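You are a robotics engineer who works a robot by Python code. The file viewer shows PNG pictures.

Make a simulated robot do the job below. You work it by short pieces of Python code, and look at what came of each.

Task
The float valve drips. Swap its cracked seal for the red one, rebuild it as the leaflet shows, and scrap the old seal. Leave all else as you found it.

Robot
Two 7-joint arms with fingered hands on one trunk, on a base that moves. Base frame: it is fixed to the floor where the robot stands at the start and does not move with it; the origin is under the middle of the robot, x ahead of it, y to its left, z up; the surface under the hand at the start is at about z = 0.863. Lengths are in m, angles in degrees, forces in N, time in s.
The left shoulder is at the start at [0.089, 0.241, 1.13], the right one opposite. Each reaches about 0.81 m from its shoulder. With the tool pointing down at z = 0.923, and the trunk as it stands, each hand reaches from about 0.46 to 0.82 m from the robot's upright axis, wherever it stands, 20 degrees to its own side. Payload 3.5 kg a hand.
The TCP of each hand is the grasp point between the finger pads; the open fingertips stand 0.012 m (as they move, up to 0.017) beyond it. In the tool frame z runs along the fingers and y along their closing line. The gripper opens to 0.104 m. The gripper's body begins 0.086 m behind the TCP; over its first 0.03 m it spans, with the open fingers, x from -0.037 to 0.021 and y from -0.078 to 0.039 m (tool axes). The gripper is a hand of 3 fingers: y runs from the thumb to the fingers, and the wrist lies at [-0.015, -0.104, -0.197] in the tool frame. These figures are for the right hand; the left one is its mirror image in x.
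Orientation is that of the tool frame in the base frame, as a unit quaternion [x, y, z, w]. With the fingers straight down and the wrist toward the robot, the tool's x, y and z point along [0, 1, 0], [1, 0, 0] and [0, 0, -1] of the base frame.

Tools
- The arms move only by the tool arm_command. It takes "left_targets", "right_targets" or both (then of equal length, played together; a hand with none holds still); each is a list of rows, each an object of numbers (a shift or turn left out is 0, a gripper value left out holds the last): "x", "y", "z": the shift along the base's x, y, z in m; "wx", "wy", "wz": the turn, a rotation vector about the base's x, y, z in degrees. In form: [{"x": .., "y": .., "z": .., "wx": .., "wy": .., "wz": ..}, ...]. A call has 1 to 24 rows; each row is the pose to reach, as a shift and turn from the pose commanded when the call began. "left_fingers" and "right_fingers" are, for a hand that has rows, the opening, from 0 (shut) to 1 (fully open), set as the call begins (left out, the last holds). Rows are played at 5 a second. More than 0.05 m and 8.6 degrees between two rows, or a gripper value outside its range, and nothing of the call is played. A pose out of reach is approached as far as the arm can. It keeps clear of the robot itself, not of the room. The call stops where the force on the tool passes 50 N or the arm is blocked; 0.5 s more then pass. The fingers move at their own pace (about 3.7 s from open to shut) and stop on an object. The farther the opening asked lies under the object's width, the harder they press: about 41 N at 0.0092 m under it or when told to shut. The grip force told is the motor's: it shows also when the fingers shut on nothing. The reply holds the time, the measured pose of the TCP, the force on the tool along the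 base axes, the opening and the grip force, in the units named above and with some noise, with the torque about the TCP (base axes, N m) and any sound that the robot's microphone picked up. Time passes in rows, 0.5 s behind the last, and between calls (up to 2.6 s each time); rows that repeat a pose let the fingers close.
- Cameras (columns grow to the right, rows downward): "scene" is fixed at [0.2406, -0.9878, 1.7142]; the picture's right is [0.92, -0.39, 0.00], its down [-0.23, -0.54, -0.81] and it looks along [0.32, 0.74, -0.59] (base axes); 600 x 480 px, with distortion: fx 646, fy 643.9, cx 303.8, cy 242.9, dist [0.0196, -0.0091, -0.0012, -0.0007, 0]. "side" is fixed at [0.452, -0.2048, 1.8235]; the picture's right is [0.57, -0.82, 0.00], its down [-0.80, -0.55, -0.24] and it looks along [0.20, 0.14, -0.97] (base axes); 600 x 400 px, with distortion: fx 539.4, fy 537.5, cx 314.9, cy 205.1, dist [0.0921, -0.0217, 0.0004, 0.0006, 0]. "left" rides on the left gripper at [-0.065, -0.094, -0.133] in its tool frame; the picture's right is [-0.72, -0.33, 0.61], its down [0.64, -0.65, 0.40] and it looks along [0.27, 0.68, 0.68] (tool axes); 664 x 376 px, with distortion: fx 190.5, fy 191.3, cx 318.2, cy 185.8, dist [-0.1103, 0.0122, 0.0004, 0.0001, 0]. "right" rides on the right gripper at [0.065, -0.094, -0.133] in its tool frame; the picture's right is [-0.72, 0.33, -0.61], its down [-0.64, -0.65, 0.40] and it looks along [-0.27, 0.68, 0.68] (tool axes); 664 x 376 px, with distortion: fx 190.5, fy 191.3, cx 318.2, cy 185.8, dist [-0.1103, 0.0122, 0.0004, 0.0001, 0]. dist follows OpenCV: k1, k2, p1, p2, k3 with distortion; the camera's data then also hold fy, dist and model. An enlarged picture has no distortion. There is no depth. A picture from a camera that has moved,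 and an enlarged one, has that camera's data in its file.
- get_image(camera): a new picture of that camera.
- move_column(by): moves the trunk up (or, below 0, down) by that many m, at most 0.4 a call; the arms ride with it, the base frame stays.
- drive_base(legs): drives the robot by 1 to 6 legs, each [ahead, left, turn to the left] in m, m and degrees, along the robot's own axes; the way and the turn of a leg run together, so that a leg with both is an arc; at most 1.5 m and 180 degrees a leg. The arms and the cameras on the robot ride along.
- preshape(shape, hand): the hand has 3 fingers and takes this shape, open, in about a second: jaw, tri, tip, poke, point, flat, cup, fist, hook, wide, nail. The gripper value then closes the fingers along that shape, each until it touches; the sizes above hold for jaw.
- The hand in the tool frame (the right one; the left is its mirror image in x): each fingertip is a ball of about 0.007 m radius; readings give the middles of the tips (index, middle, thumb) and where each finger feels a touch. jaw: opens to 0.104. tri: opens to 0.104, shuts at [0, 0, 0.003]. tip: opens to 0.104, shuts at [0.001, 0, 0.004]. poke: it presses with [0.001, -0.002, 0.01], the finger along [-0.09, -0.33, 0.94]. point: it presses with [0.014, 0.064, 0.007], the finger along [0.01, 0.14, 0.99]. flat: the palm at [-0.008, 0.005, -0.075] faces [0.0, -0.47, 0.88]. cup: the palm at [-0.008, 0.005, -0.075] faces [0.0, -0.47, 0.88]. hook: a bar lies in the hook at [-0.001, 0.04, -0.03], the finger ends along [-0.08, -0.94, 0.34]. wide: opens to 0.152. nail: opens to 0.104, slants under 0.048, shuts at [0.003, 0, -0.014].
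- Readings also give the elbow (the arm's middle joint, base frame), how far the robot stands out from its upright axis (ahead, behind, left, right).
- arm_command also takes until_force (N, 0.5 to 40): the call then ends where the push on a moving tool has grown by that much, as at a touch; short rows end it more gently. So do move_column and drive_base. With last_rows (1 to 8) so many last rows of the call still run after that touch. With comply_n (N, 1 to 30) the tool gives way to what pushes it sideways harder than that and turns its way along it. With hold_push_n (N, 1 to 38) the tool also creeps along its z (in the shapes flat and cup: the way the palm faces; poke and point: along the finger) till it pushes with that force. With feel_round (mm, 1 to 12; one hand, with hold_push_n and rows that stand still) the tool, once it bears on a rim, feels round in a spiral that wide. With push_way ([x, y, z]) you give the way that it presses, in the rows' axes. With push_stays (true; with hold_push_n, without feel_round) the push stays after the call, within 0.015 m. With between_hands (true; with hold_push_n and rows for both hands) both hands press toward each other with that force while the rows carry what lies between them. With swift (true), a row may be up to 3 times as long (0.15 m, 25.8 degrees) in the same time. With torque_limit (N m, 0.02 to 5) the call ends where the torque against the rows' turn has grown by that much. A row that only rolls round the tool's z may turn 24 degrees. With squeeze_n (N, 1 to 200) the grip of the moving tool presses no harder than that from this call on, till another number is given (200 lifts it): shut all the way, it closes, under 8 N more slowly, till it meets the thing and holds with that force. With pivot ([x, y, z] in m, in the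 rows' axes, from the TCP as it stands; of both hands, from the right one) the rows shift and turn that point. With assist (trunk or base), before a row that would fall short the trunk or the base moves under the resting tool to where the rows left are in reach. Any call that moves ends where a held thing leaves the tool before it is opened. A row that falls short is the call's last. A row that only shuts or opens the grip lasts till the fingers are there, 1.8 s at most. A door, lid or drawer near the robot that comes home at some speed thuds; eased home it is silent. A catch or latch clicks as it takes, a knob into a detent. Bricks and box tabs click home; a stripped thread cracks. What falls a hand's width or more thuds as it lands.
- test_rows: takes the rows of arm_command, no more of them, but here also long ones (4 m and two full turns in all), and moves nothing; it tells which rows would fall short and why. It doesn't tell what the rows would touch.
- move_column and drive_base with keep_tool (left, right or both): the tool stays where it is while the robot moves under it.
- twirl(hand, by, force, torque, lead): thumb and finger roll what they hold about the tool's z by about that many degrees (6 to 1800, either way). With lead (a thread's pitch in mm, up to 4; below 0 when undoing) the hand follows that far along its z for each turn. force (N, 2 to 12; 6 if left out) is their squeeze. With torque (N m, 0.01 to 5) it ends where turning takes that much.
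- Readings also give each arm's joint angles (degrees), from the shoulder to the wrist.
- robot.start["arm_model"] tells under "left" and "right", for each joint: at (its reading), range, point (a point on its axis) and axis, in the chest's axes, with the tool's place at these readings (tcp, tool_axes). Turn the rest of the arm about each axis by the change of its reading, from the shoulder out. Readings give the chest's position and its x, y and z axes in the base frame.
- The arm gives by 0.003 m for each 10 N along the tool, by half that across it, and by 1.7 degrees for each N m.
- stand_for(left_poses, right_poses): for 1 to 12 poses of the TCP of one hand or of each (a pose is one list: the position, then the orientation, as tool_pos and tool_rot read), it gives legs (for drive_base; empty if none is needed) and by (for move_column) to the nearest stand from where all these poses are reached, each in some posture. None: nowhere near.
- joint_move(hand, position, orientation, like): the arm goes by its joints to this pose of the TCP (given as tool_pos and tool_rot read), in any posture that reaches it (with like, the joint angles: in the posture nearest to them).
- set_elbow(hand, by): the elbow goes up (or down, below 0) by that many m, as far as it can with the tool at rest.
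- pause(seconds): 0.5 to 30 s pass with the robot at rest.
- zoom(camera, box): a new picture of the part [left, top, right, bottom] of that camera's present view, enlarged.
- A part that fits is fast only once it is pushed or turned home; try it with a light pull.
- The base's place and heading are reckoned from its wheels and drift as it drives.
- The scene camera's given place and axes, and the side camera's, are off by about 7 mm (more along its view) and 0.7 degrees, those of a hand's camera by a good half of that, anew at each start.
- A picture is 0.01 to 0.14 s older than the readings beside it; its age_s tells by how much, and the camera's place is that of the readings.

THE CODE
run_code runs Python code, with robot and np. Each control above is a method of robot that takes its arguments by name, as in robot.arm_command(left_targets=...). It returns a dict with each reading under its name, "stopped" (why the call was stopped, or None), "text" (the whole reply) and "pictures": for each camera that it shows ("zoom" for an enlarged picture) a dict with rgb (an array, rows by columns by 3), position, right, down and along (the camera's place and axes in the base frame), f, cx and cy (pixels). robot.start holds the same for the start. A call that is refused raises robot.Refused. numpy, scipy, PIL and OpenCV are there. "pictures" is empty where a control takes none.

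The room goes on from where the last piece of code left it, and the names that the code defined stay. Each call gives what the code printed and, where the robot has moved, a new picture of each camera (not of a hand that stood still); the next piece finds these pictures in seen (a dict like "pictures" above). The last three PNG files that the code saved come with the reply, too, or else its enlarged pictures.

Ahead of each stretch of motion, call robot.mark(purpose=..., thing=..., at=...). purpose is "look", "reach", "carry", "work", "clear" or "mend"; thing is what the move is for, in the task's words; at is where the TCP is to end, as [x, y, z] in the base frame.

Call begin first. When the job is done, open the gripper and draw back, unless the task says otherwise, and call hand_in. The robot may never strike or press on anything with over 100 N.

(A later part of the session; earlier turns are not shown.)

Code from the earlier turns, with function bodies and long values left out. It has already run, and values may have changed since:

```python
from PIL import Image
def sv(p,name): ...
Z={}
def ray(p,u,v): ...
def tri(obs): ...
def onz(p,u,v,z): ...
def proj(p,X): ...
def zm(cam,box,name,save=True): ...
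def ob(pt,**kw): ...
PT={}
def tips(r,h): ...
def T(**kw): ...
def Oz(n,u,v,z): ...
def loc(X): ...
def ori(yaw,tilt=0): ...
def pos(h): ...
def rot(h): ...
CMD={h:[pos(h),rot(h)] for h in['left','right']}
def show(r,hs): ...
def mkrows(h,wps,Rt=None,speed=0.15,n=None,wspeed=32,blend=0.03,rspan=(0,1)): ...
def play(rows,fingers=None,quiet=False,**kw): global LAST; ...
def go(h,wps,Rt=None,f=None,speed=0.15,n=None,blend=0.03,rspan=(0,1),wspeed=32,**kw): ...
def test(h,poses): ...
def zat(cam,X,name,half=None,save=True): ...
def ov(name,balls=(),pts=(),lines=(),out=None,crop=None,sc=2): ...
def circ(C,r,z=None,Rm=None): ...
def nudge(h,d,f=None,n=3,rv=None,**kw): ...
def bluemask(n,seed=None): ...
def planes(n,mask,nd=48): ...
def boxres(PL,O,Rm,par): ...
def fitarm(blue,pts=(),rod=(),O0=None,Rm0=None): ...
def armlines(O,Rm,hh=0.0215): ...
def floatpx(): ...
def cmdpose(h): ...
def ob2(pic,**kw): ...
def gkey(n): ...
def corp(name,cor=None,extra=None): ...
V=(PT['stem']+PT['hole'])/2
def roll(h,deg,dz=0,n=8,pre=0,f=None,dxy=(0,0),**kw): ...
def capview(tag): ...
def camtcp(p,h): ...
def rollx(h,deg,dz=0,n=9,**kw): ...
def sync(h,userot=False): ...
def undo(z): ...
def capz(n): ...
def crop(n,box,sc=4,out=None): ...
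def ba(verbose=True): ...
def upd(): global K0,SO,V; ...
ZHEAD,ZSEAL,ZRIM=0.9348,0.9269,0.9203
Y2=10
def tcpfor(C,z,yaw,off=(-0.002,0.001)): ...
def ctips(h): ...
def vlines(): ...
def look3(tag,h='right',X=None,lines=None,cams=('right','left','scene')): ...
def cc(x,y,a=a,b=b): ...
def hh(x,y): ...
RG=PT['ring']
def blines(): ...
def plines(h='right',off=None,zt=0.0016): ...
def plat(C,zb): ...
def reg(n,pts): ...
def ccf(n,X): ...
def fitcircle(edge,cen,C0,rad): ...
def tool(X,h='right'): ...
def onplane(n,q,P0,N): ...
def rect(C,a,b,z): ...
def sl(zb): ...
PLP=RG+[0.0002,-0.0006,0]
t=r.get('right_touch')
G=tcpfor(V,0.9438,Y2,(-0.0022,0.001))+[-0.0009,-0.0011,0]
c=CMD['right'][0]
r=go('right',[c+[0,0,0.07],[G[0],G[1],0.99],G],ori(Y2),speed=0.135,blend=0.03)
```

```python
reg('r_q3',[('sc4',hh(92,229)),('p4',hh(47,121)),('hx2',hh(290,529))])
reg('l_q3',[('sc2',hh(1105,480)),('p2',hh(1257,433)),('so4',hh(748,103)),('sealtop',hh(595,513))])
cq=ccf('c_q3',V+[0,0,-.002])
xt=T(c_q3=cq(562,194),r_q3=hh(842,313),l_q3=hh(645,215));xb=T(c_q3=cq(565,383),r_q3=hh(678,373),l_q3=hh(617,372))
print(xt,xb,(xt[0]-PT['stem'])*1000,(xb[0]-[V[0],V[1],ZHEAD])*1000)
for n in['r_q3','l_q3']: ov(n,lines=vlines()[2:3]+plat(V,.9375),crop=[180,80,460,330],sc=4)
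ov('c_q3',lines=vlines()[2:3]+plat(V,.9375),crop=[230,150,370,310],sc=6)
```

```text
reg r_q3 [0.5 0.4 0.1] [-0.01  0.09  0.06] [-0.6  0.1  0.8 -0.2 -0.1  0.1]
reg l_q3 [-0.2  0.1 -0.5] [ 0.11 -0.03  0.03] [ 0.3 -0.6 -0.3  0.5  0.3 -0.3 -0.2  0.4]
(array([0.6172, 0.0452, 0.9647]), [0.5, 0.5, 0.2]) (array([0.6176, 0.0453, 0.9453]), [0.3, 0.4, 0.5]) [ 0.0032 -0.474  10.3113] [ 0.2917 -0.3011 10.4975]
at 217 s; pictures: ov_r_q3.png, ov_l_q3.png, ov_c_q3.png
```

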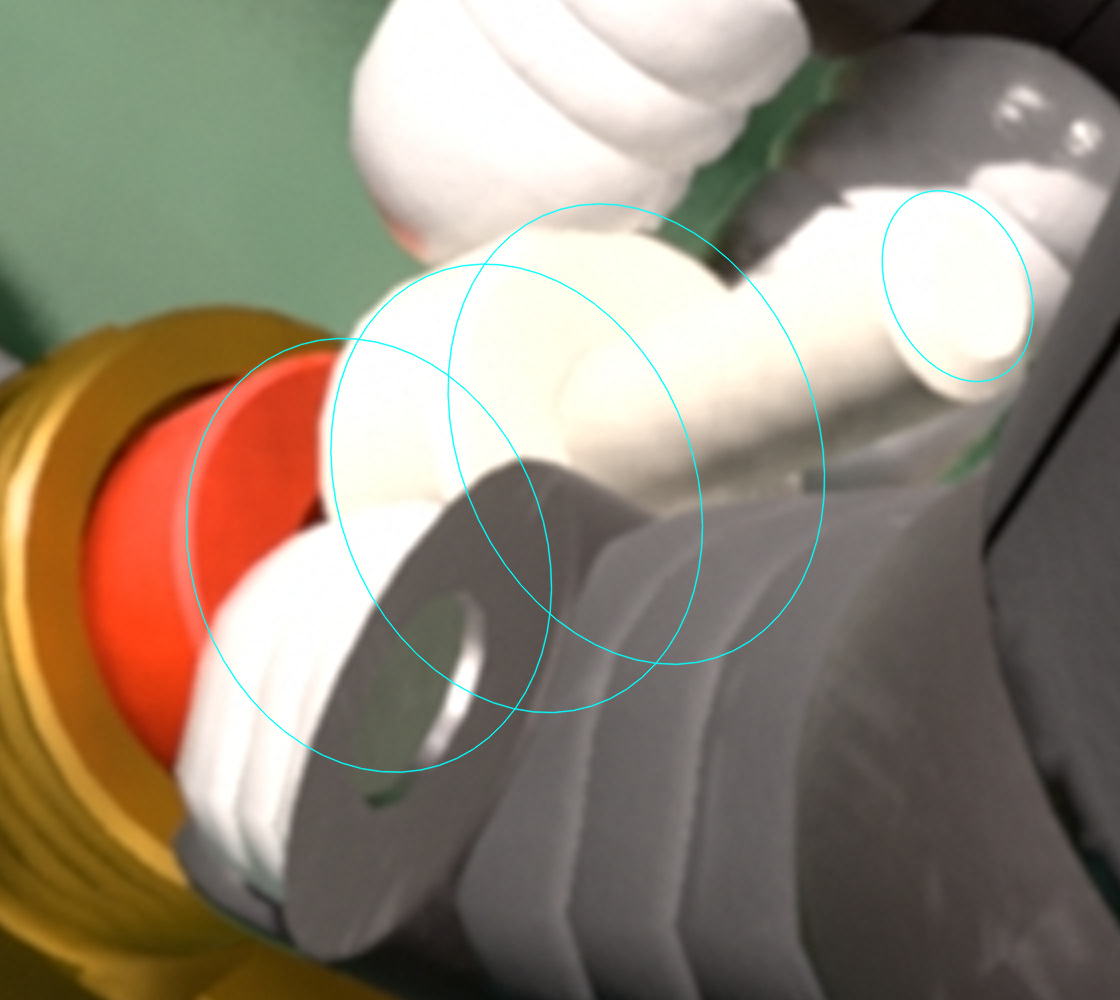

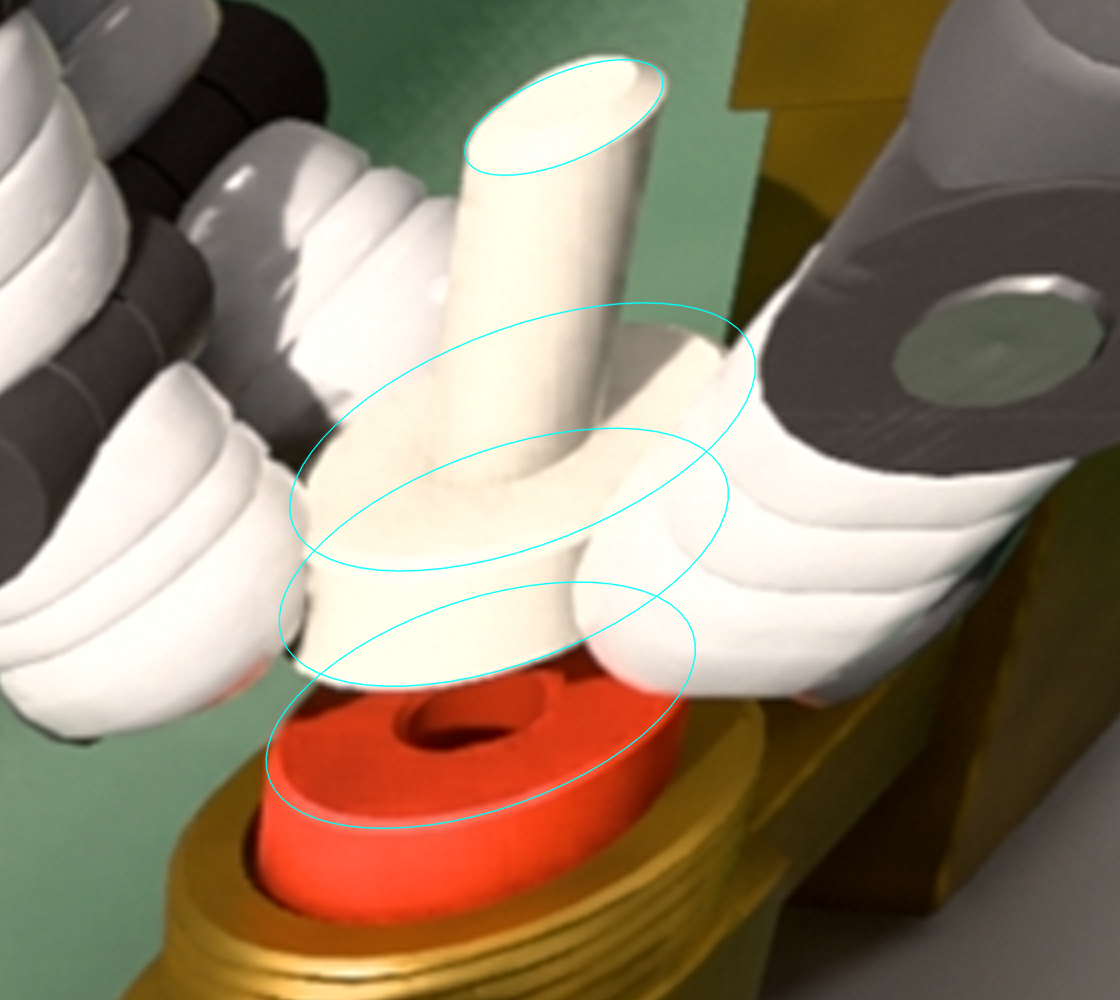

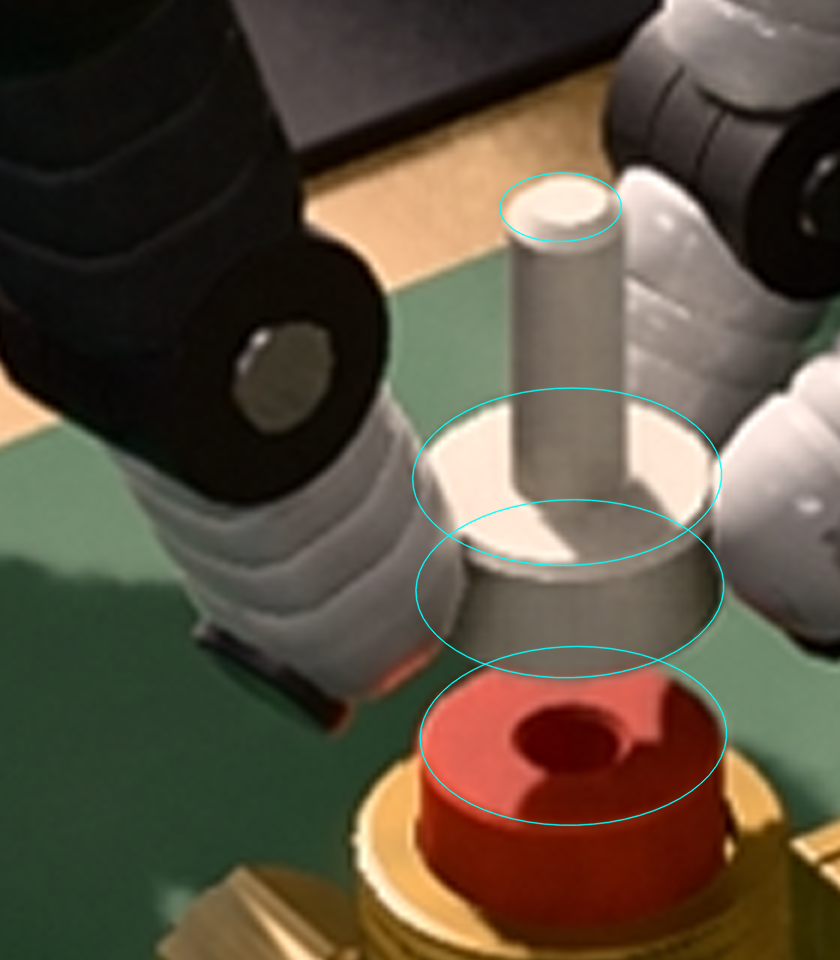

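```python
r=play({'right':[dict(x=-.0003,y=.0002,z=z) for z in(-.002,-.0045,-.0065,-.008,-.0095,-.0105)]},until_force=3)
if r['stopped']: CMD['right'][1]=ori(Y2);sync('right')
look3('q4',X=V+[0,0,-.002],lines=vlines())
```

```text
t 218.6 stopped: None
  right [0.6148, 0.0468, 0.9342] rpy [ 0.   0.  10.1] F [-0.1, -0.4, 1.7] T [0.02, -0.01, 0.01] open 0.0108 grip 3.8 
   tips [[0.0062, 0.0117, 0.0045], [-0.0112, 0.0132, 0.0026], [-0.0001, -0.0139, 0.0033]] q [95.2, 4.3, -81.9, 74.2, -129.6, 76.8, -118.8]
   left_touch : [[-0.0055, 0.0163, 0.0047], [0.0078, 0.0136, 0.0038], [-0.001, -0.0168, 0.0033]]
   right_touch : [[0.004, 0.0081, 0.0036], [-0.0075, 0.0086, 0.0033], [0.0, -0.0078, 0.003]]
   right joints allow a turn about the tool's z of : [60.0, -40.0]
at 219 s; pictures: scene, right, side, ov_r_q4.png, ov_l_q4.png, ov_c_q4.png
```

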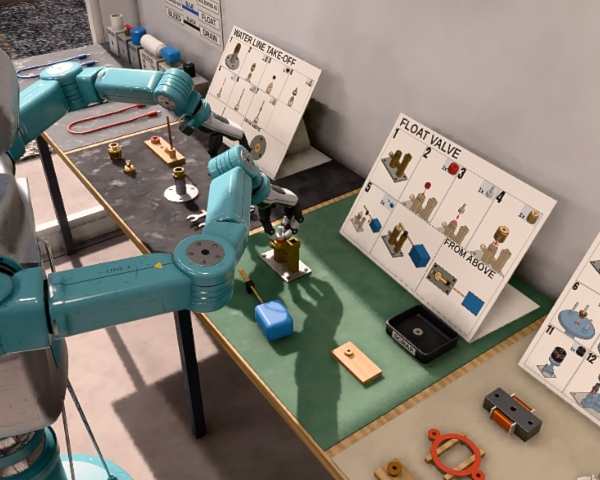

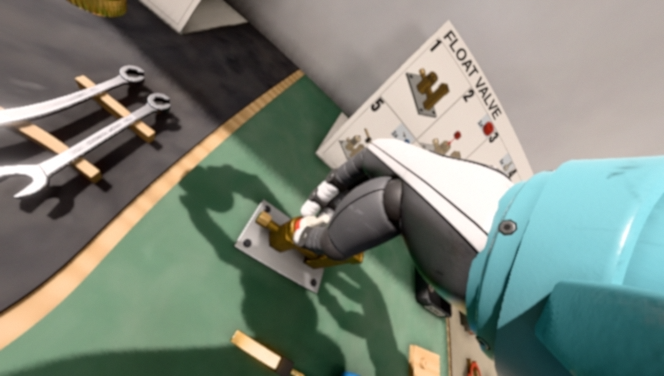

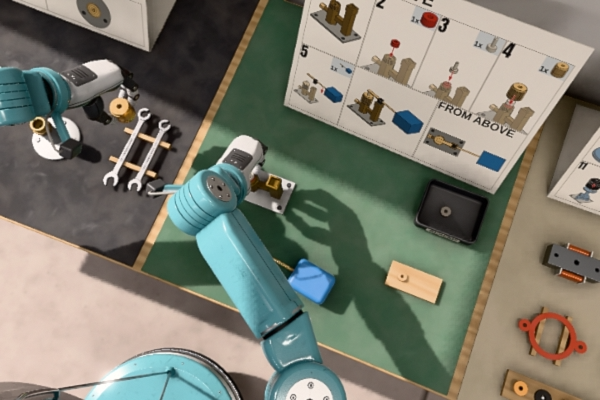

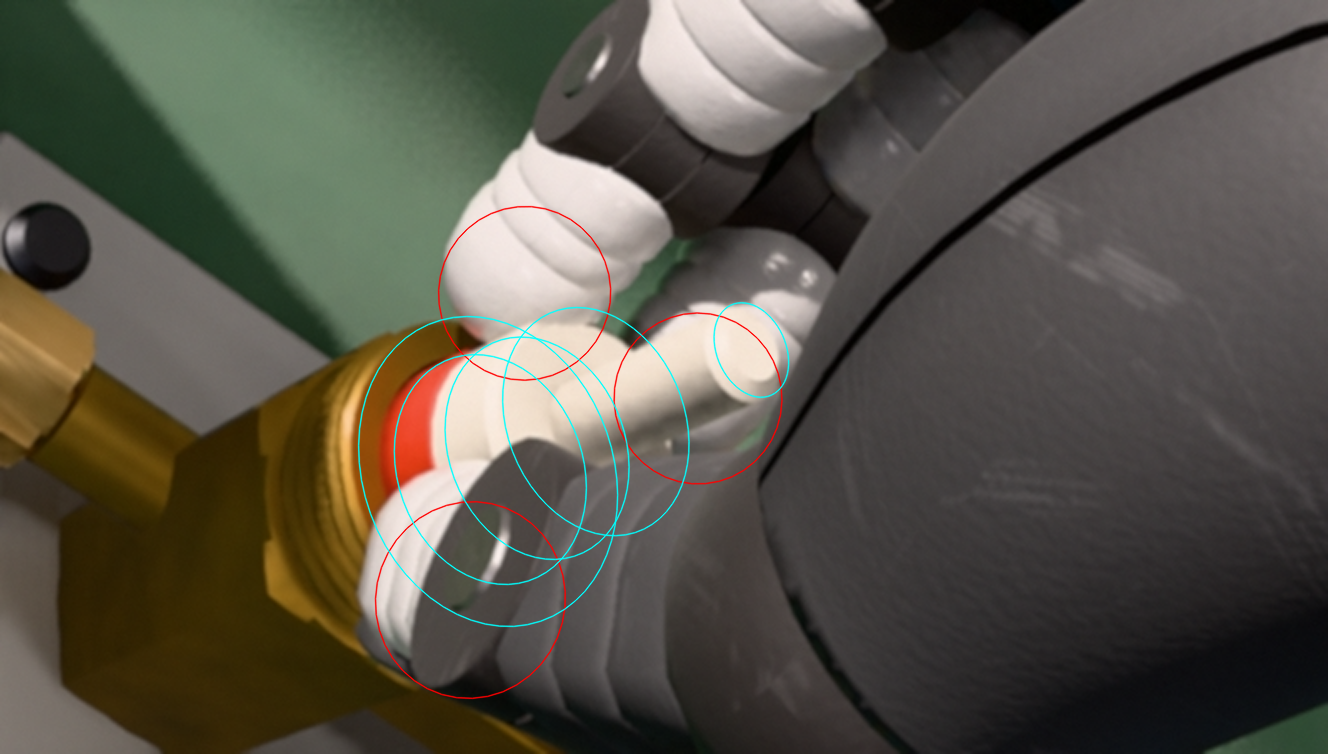

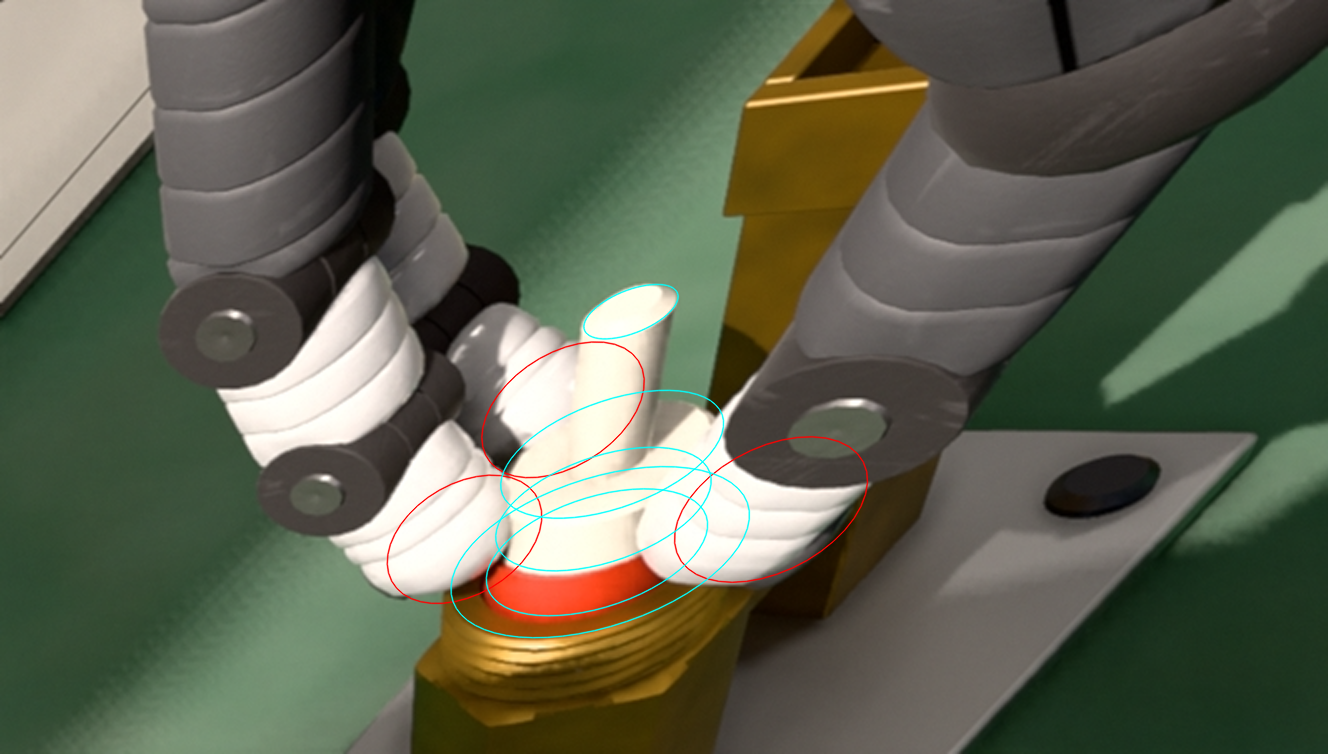

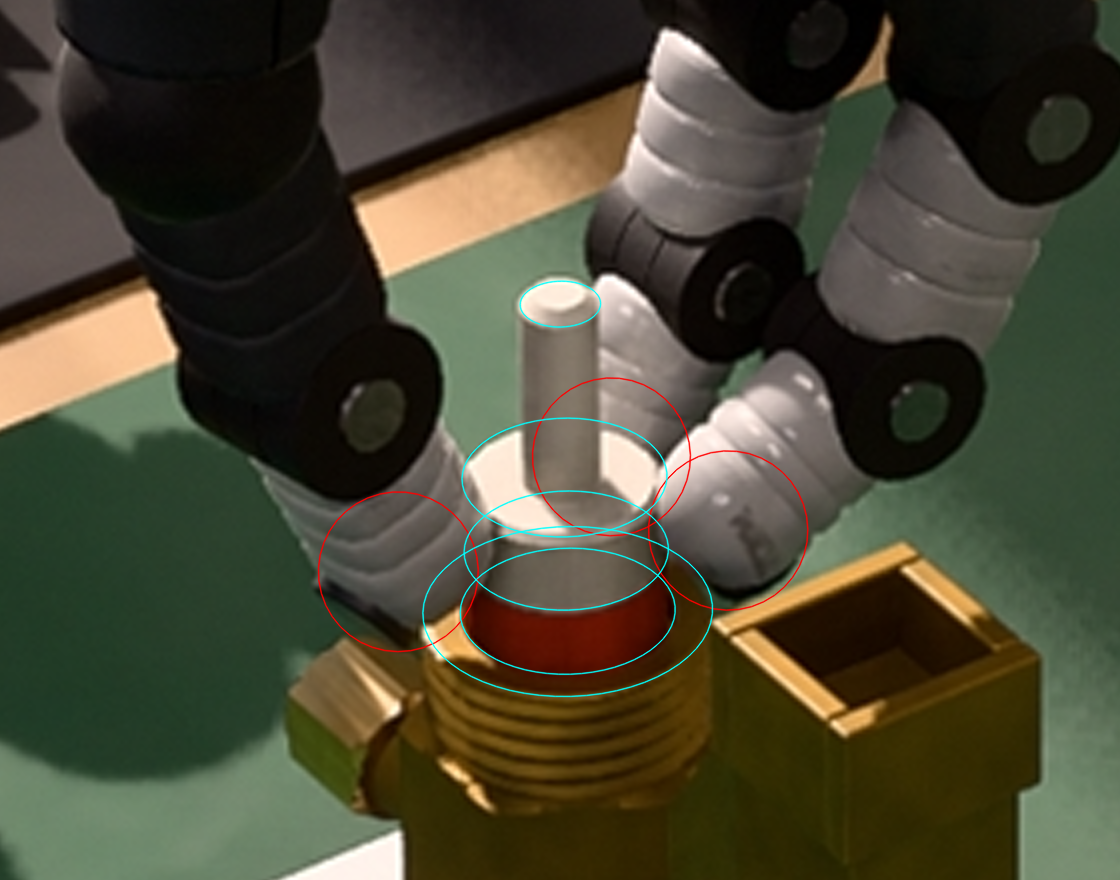

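```python
zm('left',[265,185,376,248],'l_cap4',False)
a=Z['l_cap3']['rgb'].astype('uint8');b=Z['l_cap4']['rgb'].astype('uint8');Image.fromarray(np.vstack([a,b])).save('capcmp.png')
PARK=np.array([0.51,-0.25,0.99])
robot.mark(purpose='clear',thing='plunger',at=[float(x) for x in PARK])
r=play({'right':[{}]},{'right':0.027},quiet=True)
CMD['left'][1]=ori(0);sync('left')
c=CMD['right'][0]
r=go('right',[c+[0,0,0.06],PARK],ori(8),f=0.06,speed=0.16,blend=0.022)
capview('j');ov('c_j',lines=vlines(),crop=[170,130,370,330],sc=5);ov('s_j',lines=vlines(),crop=[110,80,310,260],sc=5)
```

```text
sync left [0.5805 0.2698 0.9866] [ 1.8 -0.1  0.4] 0.36
t 223.3 stopped: None
  right [0.5107, -0.2483, 0.9904] rpy [-0.3  0.   8.2] F [-0.7, -1.3, -0.3] T [-0.04, -0.02, 0.03] open 0.0587 grip 0.0 
   tips [[0.0061, 0.0374, 0.0037], [-0.0104, 0.0366, 0.0044], [-0.0004, -0.038, 0.0028]] q [94.1, 63.2, -70.2, 123.1, -114.0, 79.8, -129.0]
   left_touch : [[-0.0051, 0.0161, 0.0036], [0.0084, 0.0138, 0.0042], [-0.0008, -0.0171, 0.0028]]
   right joints allow a turn about the tool's z of : [320.0, -30.0]
at 223 s; pictures: scene, right, side, capcmp.png, ov_c_j.png, ov_s_j.png
```

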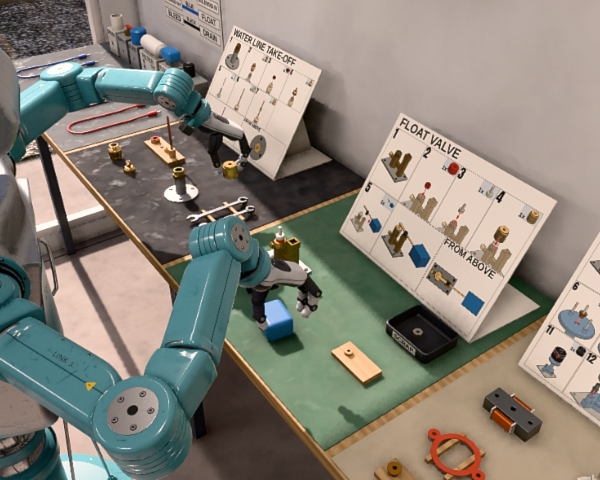

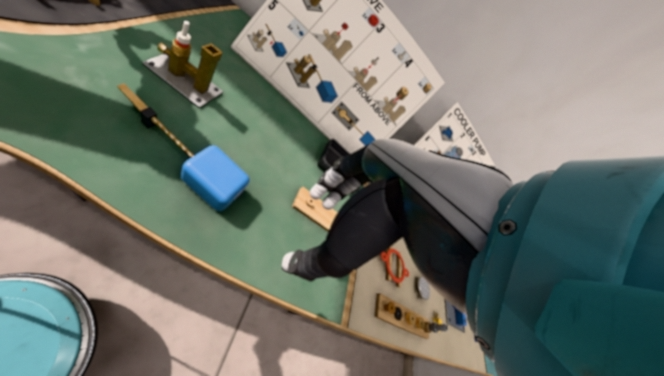

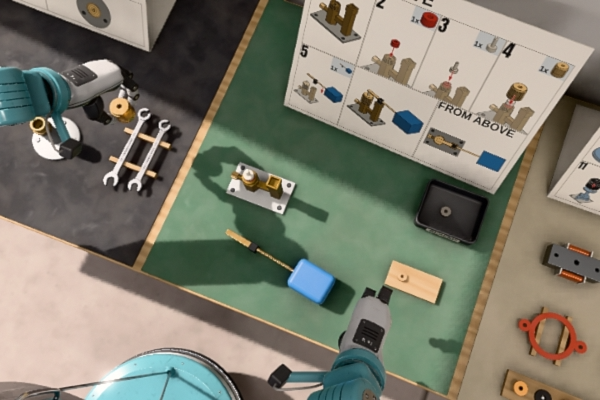

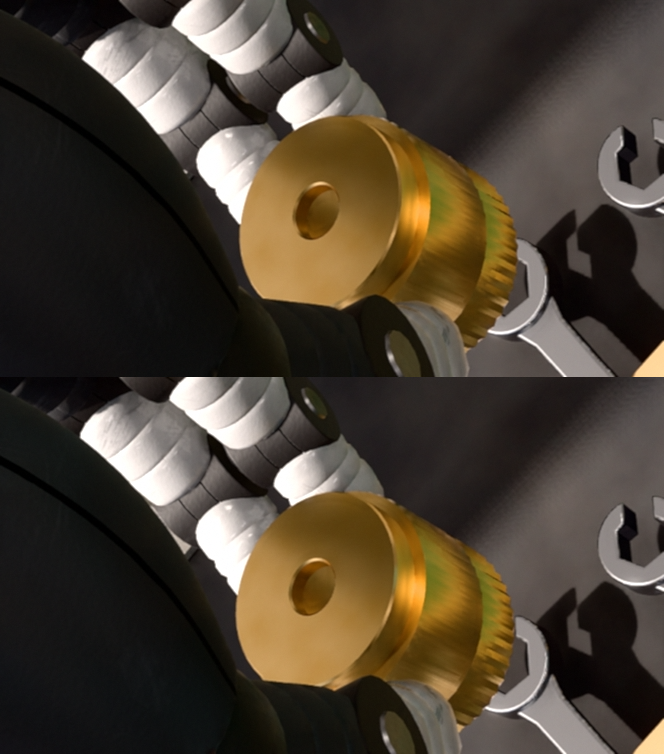

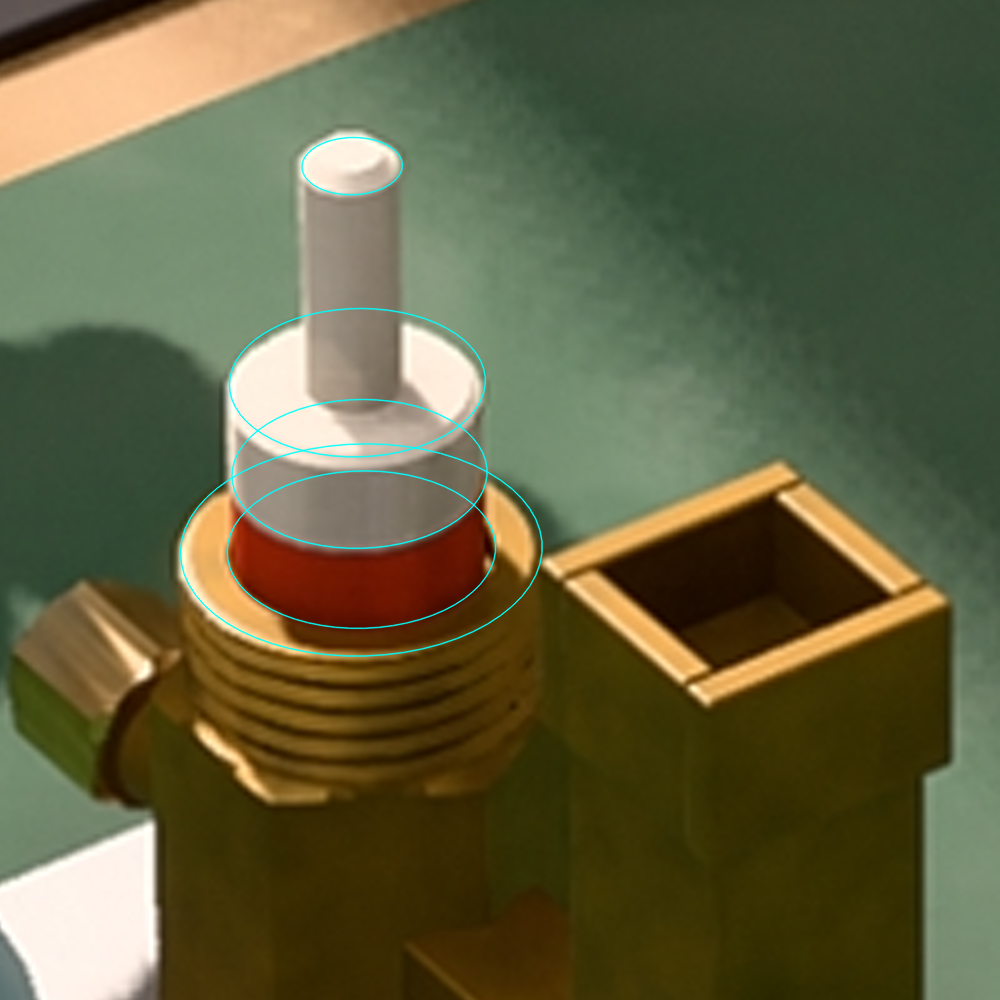

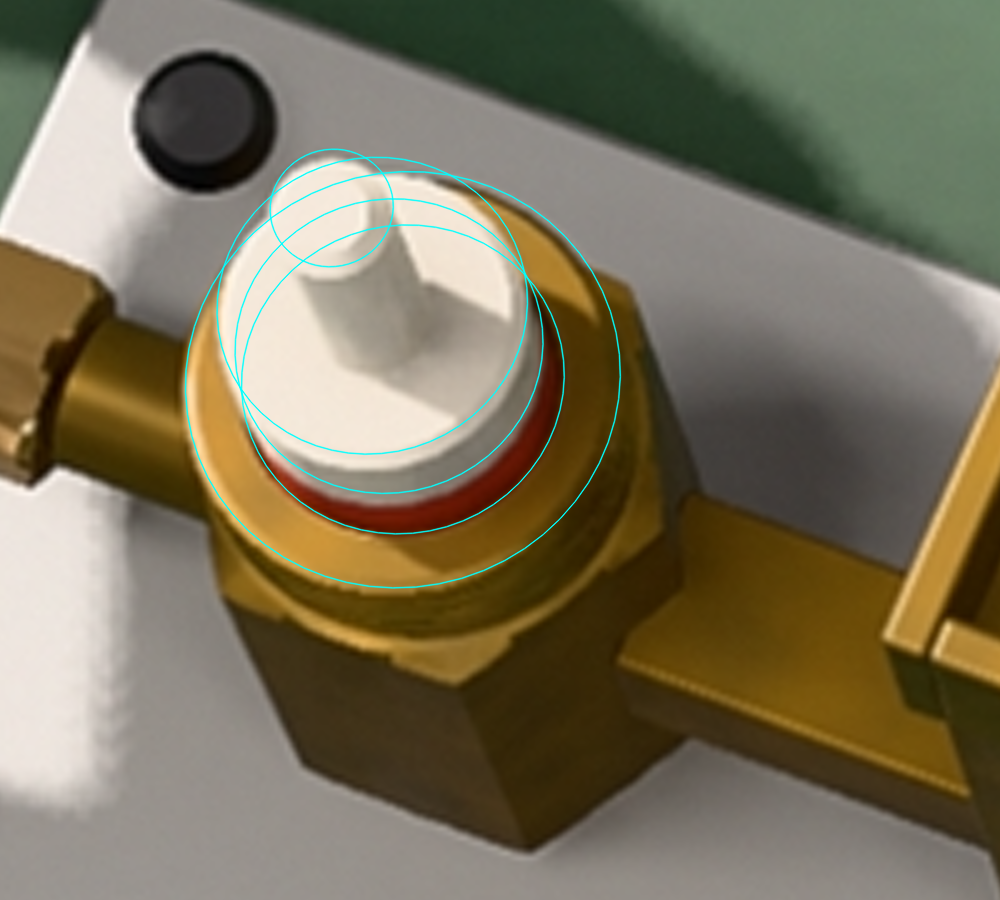

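```python
robot.mark(purpose='carry',thing='valve cap',at=[0.617,0.0457,0.936])
G=np.array([0.6168,0.0455,0.957])
r=go('left',[[G[0],G[1],0.997],G],ori(50),speed=0.13,blend=0.018,rspan=(0,0.8),n=16)
look3('k1',h='left',X=V+[0,0,.008],lines=[circ(V,.0147,.9675),circ(V,.0042,.9675),circ(V,.0168,.938),circ(V,.0128,ZRIM)],cams=('left','right','scene'))
```

```text
t 226.8 stopped: None
  left [0.6167, 0.0453, 0.9567] rpy [-0.3  0.  49.9] F [0.4, 0.0, -0.9] T [-0.01, -0.02, 0.02] open 0.0244 grip 16.5 
   tips [[-0.0062, 0.02, 0.0045], [0.0106, 0.0177, 0.005], [-0.0001, -0.0216, 0.0028]] q [104.7, 0.3, -92.2, 64.3, 59.9, -103.6, 109.7]
   left_touch : [[-0.0055, 0.0165, 0.0038], [0.0078, 0.0144, 0.0041], [-0.0006, -0.0163, 0.0043]]
   left joints allow a turn about the tool's z of : [150.0, -30.0]
at 227 s; pictures: scene, left, side, ov_l_k1.png, ov_r_k1.png, ov_c_k1.png
```

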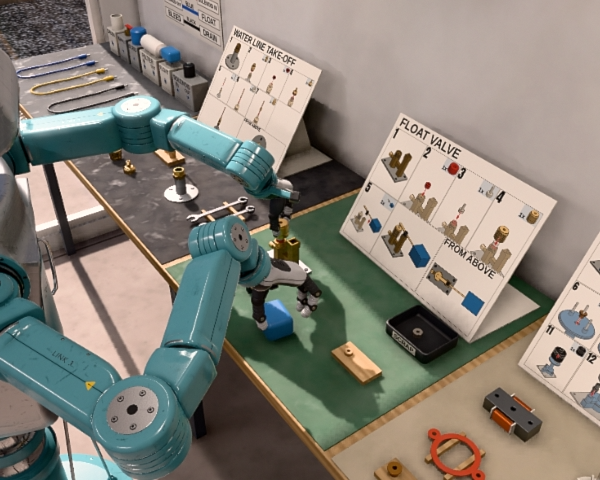

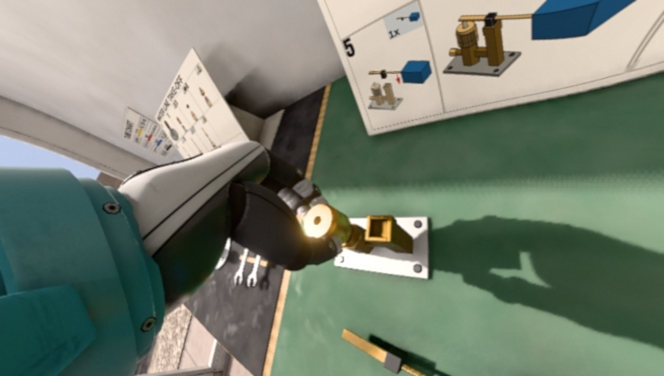

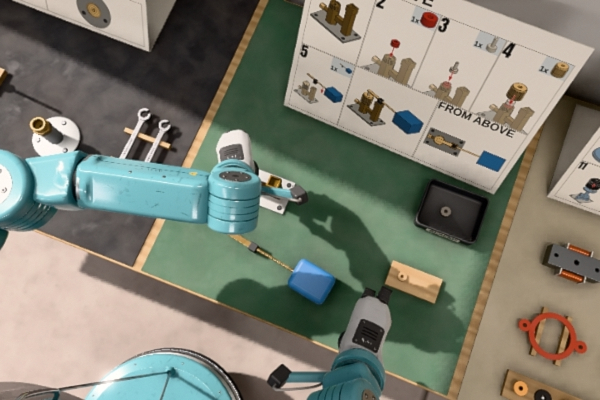

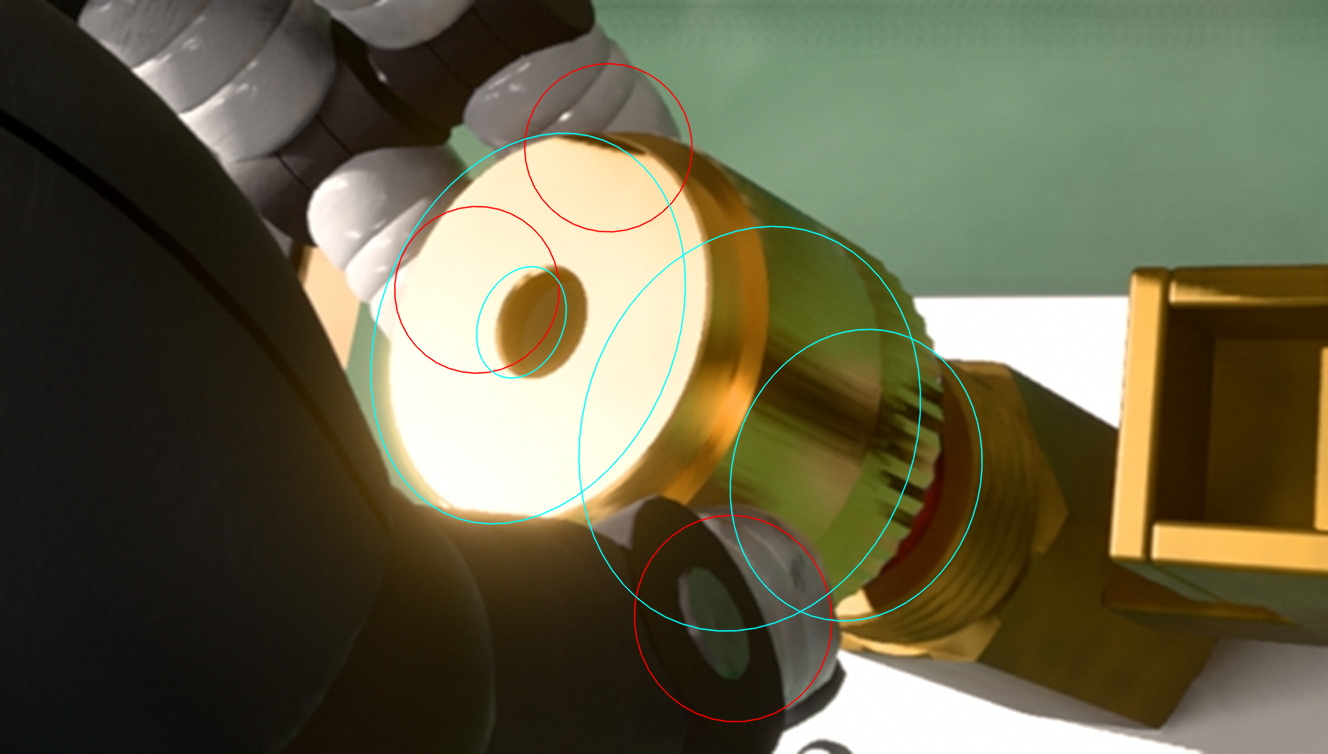

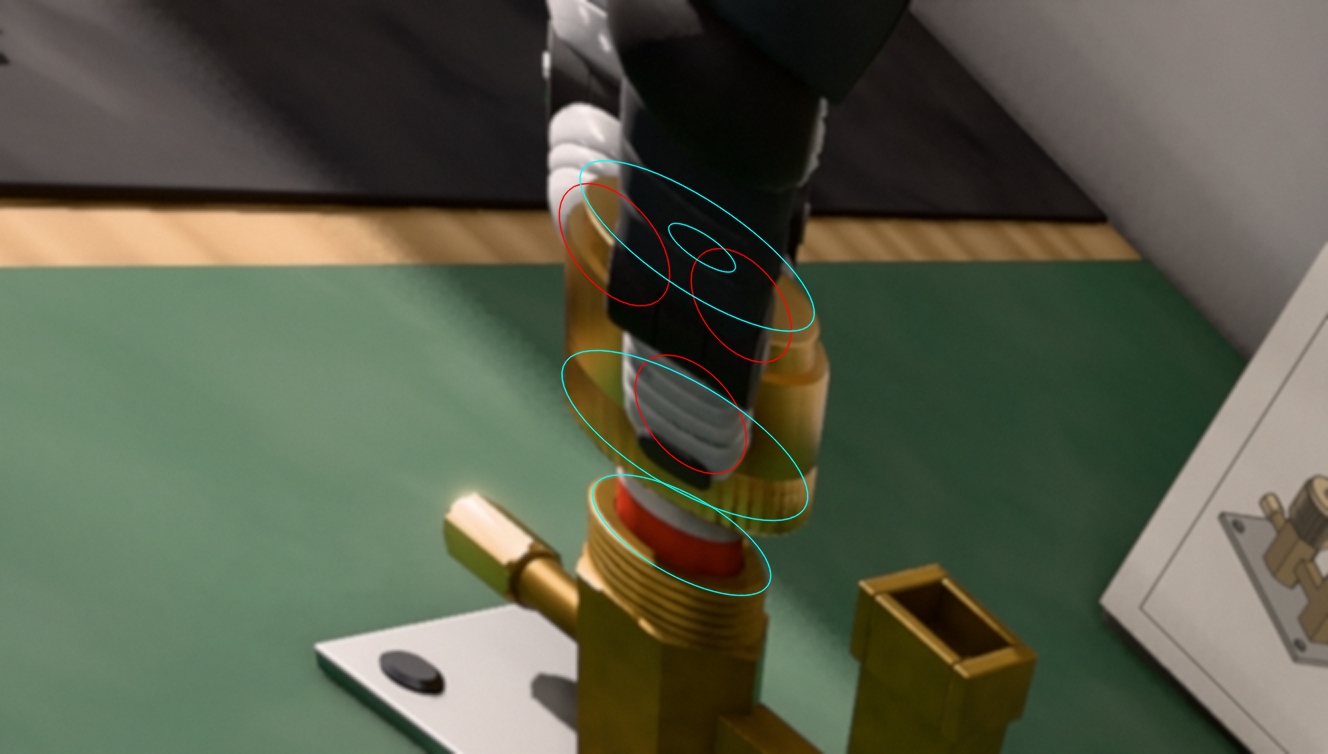

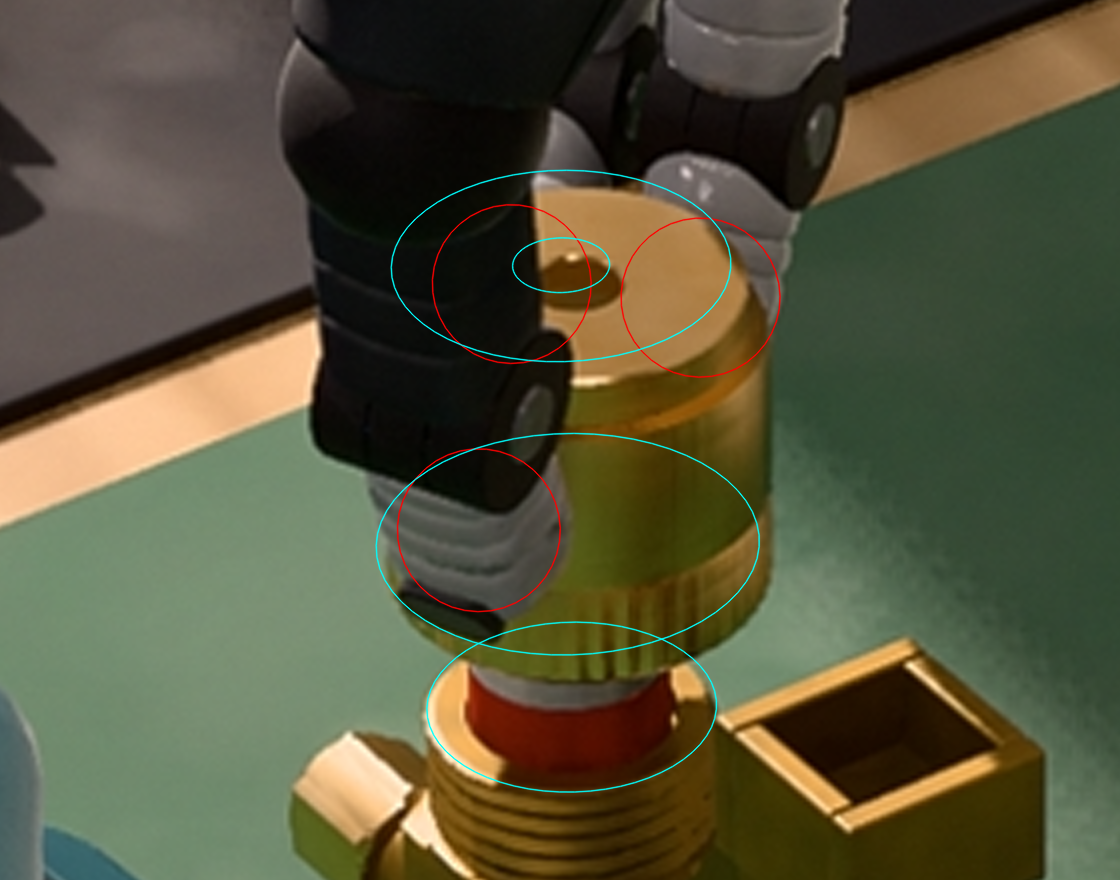

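```python
zm('left',[290,190,445,290],'l_k1w');
ov('l_k1w',pts=[PT[k] for k in['so1','so2','so3','so4','sc2','sc3','p2','p3','p1','sc1']])
```

```text
at 227 s; pictures: l_k1w.png, ov_l_k1w.png
```

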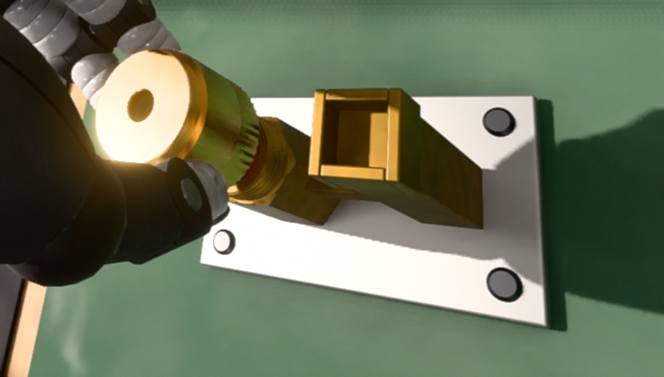

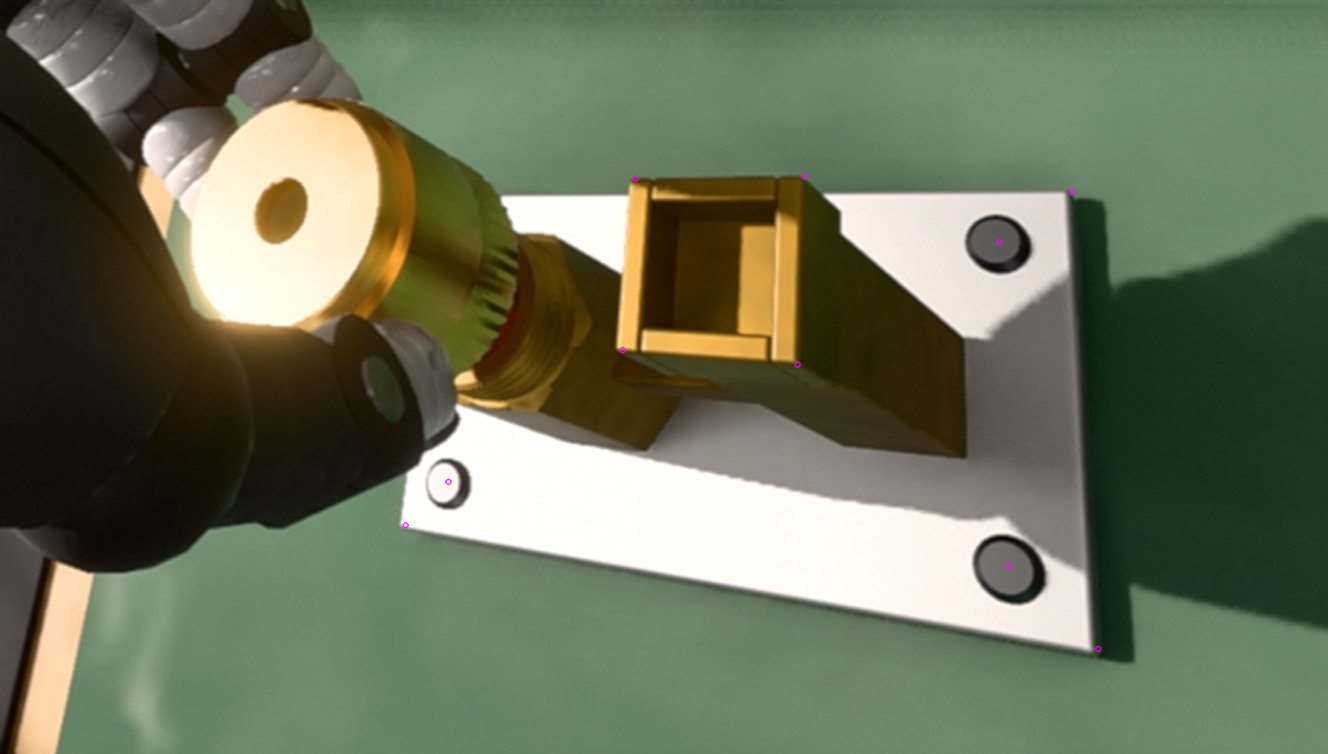

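```python
reg('l_k1w',[('so4',hh(630,179)),('so3',hh(803,176)),('so2',hh(795,366)),('so1',hh(617,351)),('sc3',hh(995,242)),('sc2',hh(1006,568)),('sc1',hh(443,483)),('p1',hh(401,527)),('p2',hh(1094,652))])
cq=ccf('c_k1',V+[0,0,.008])
x=T(c_k1=cq(573,284),l_k1=hh(541,321));print(x,(x[0]-V)*1000)
st=T(c_j=(170+350/5-.4,130+153/5-.4),s_j=(110+327/5-.4,80+212/5-.4));print(st,(st[0]-V)*1000)
CC=x[0]
L=[circ(CC,.0147),circ(CC,.0042),circ(CC,.0168,CC[2]-.030),circ(CC,.0168,CC[2]-.004)]
ov('l_k1',lines=L);ov('c_k1',lines=L,crop=[230,150,370,310],sc=6)
```

```text
reg l_k1w [0.3 0.2 1. ] [ 0.02  0.15 -0.06] [ 0.5 -0.1 -0.9  0.3 -0.6 -0.1  0.6  0.1  0.5  0.3 -0.3  0.1  0.1  0.
 -0.4 -0.2  0.6 -0.4]
(array([0.618 , 0.0444, 0.966 ]), [0.2, 0.2]) [ 0.7702 -1.2676 25.4175]
(array([0.6168, 0.0452, 0.9548]), [0.2, 0.2]) [-0.4483 -0.4323 14.2044]
at 227 s; pictures: ov_l_k1.png, ov_c_k1.png
```

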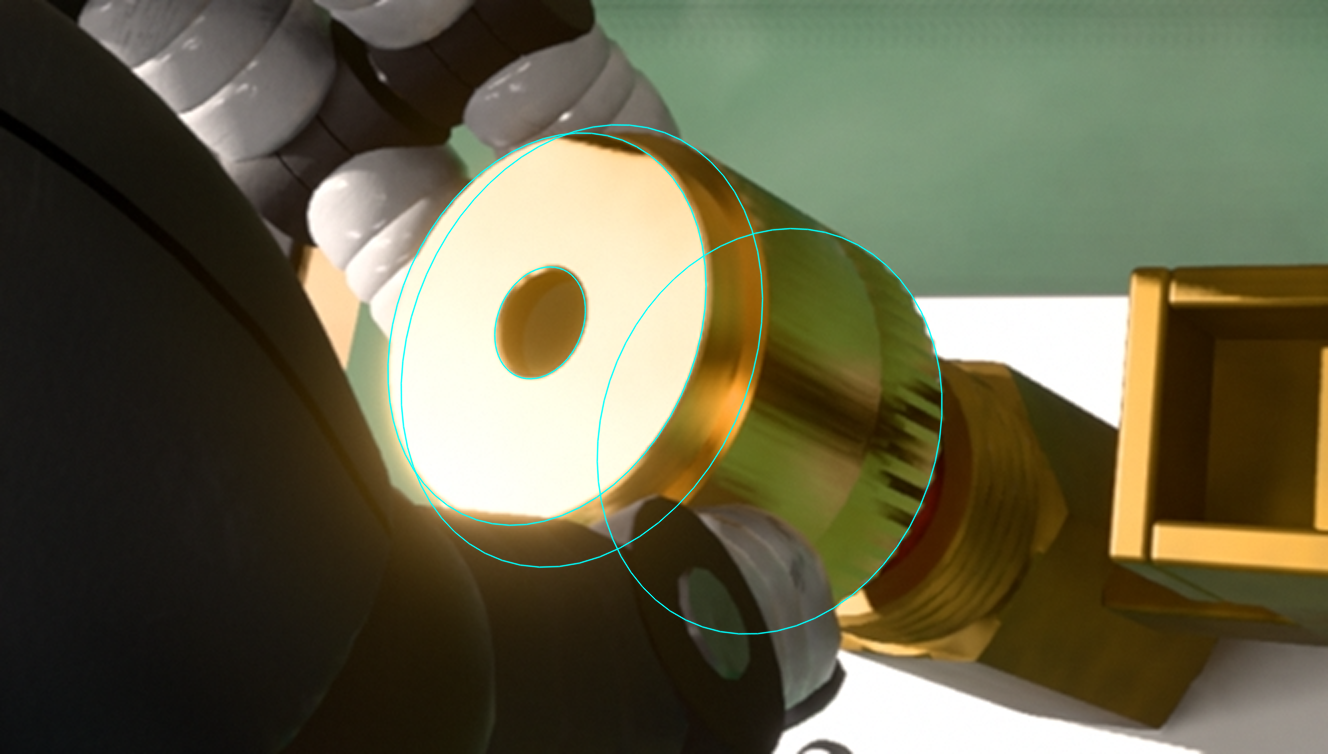

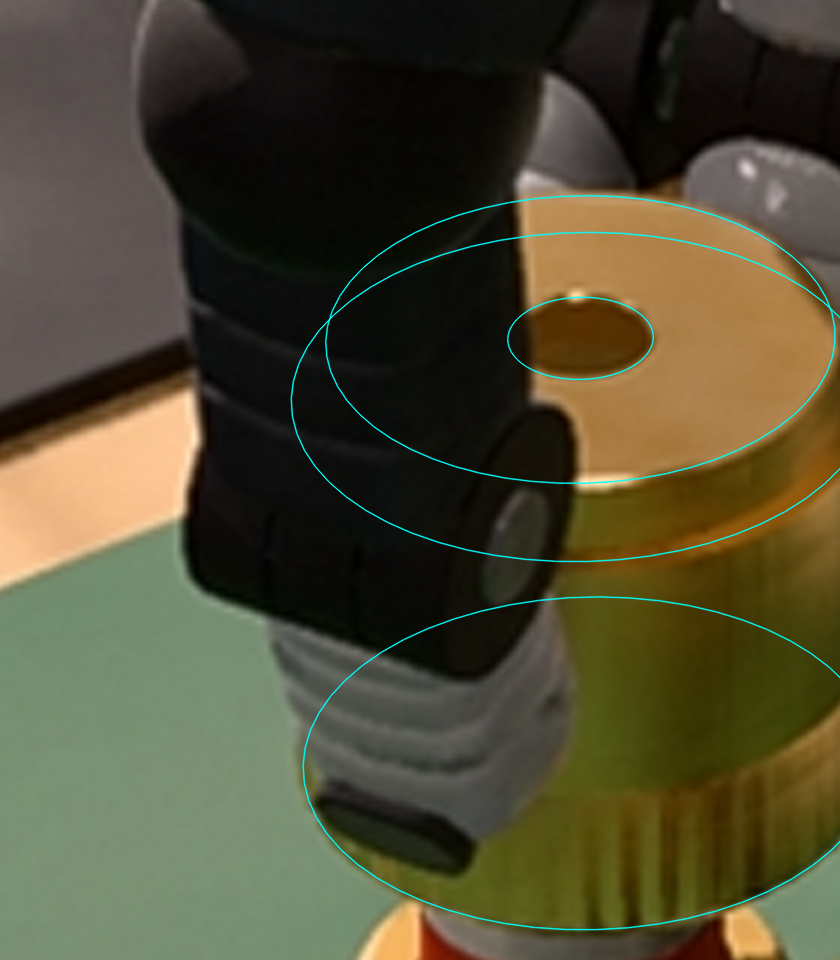

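```python
r=play({'left':[dict(x=-.001,y=.0011,z=z) for z in(-.002,-.005,-.007,-.009,-.011,-.0135,-.0155,-.017,-.0185,-.020,-.021)]},until_force=4)
if r['stopped']: CMD['left'][1]=ori(50);sync('left')
def capl(z): return [circ(V,.0147,z),circ(V,.0042,z),circ(V,.0168,z-.030)]
look3('k2',h='left',X=V+[0,0,-.003],lines=capl(.947),cams=('left','scene'))
capview('k');print(capz('c_k'))
```

```text
t 229.3 stopped: None
  left [0.6152, 0.0459, 0.9363] rpy [ 0.2  0.2 49.9] F [-0.1, -0.3, 1.5] T [0.04, 0.03, 0.0] open 0.0244 grip 16.3 
   tips [[-0.0062, 0.02, 0.0045], [0.0106, 0.0177, 0.005], [-0.0008, -0.0214, 0.0032]] q [102.6, 0.3, -92.9, 64.1, 58.7, -102.6, 110.3]
   left_touch : [[-0.0049, 0.0161, 0.0042], [0.0077, 0.0143, 0.0044], [-0.0019, -0.0174, 0.0032]]
   left joints allow a turn about the tool's z of : [150.0, -30.0]
276.16066066066065
at 229 s; pictures: scene, left, side, ov_l_k2.png, ov_c_k2.png, ov_c_k.png
```

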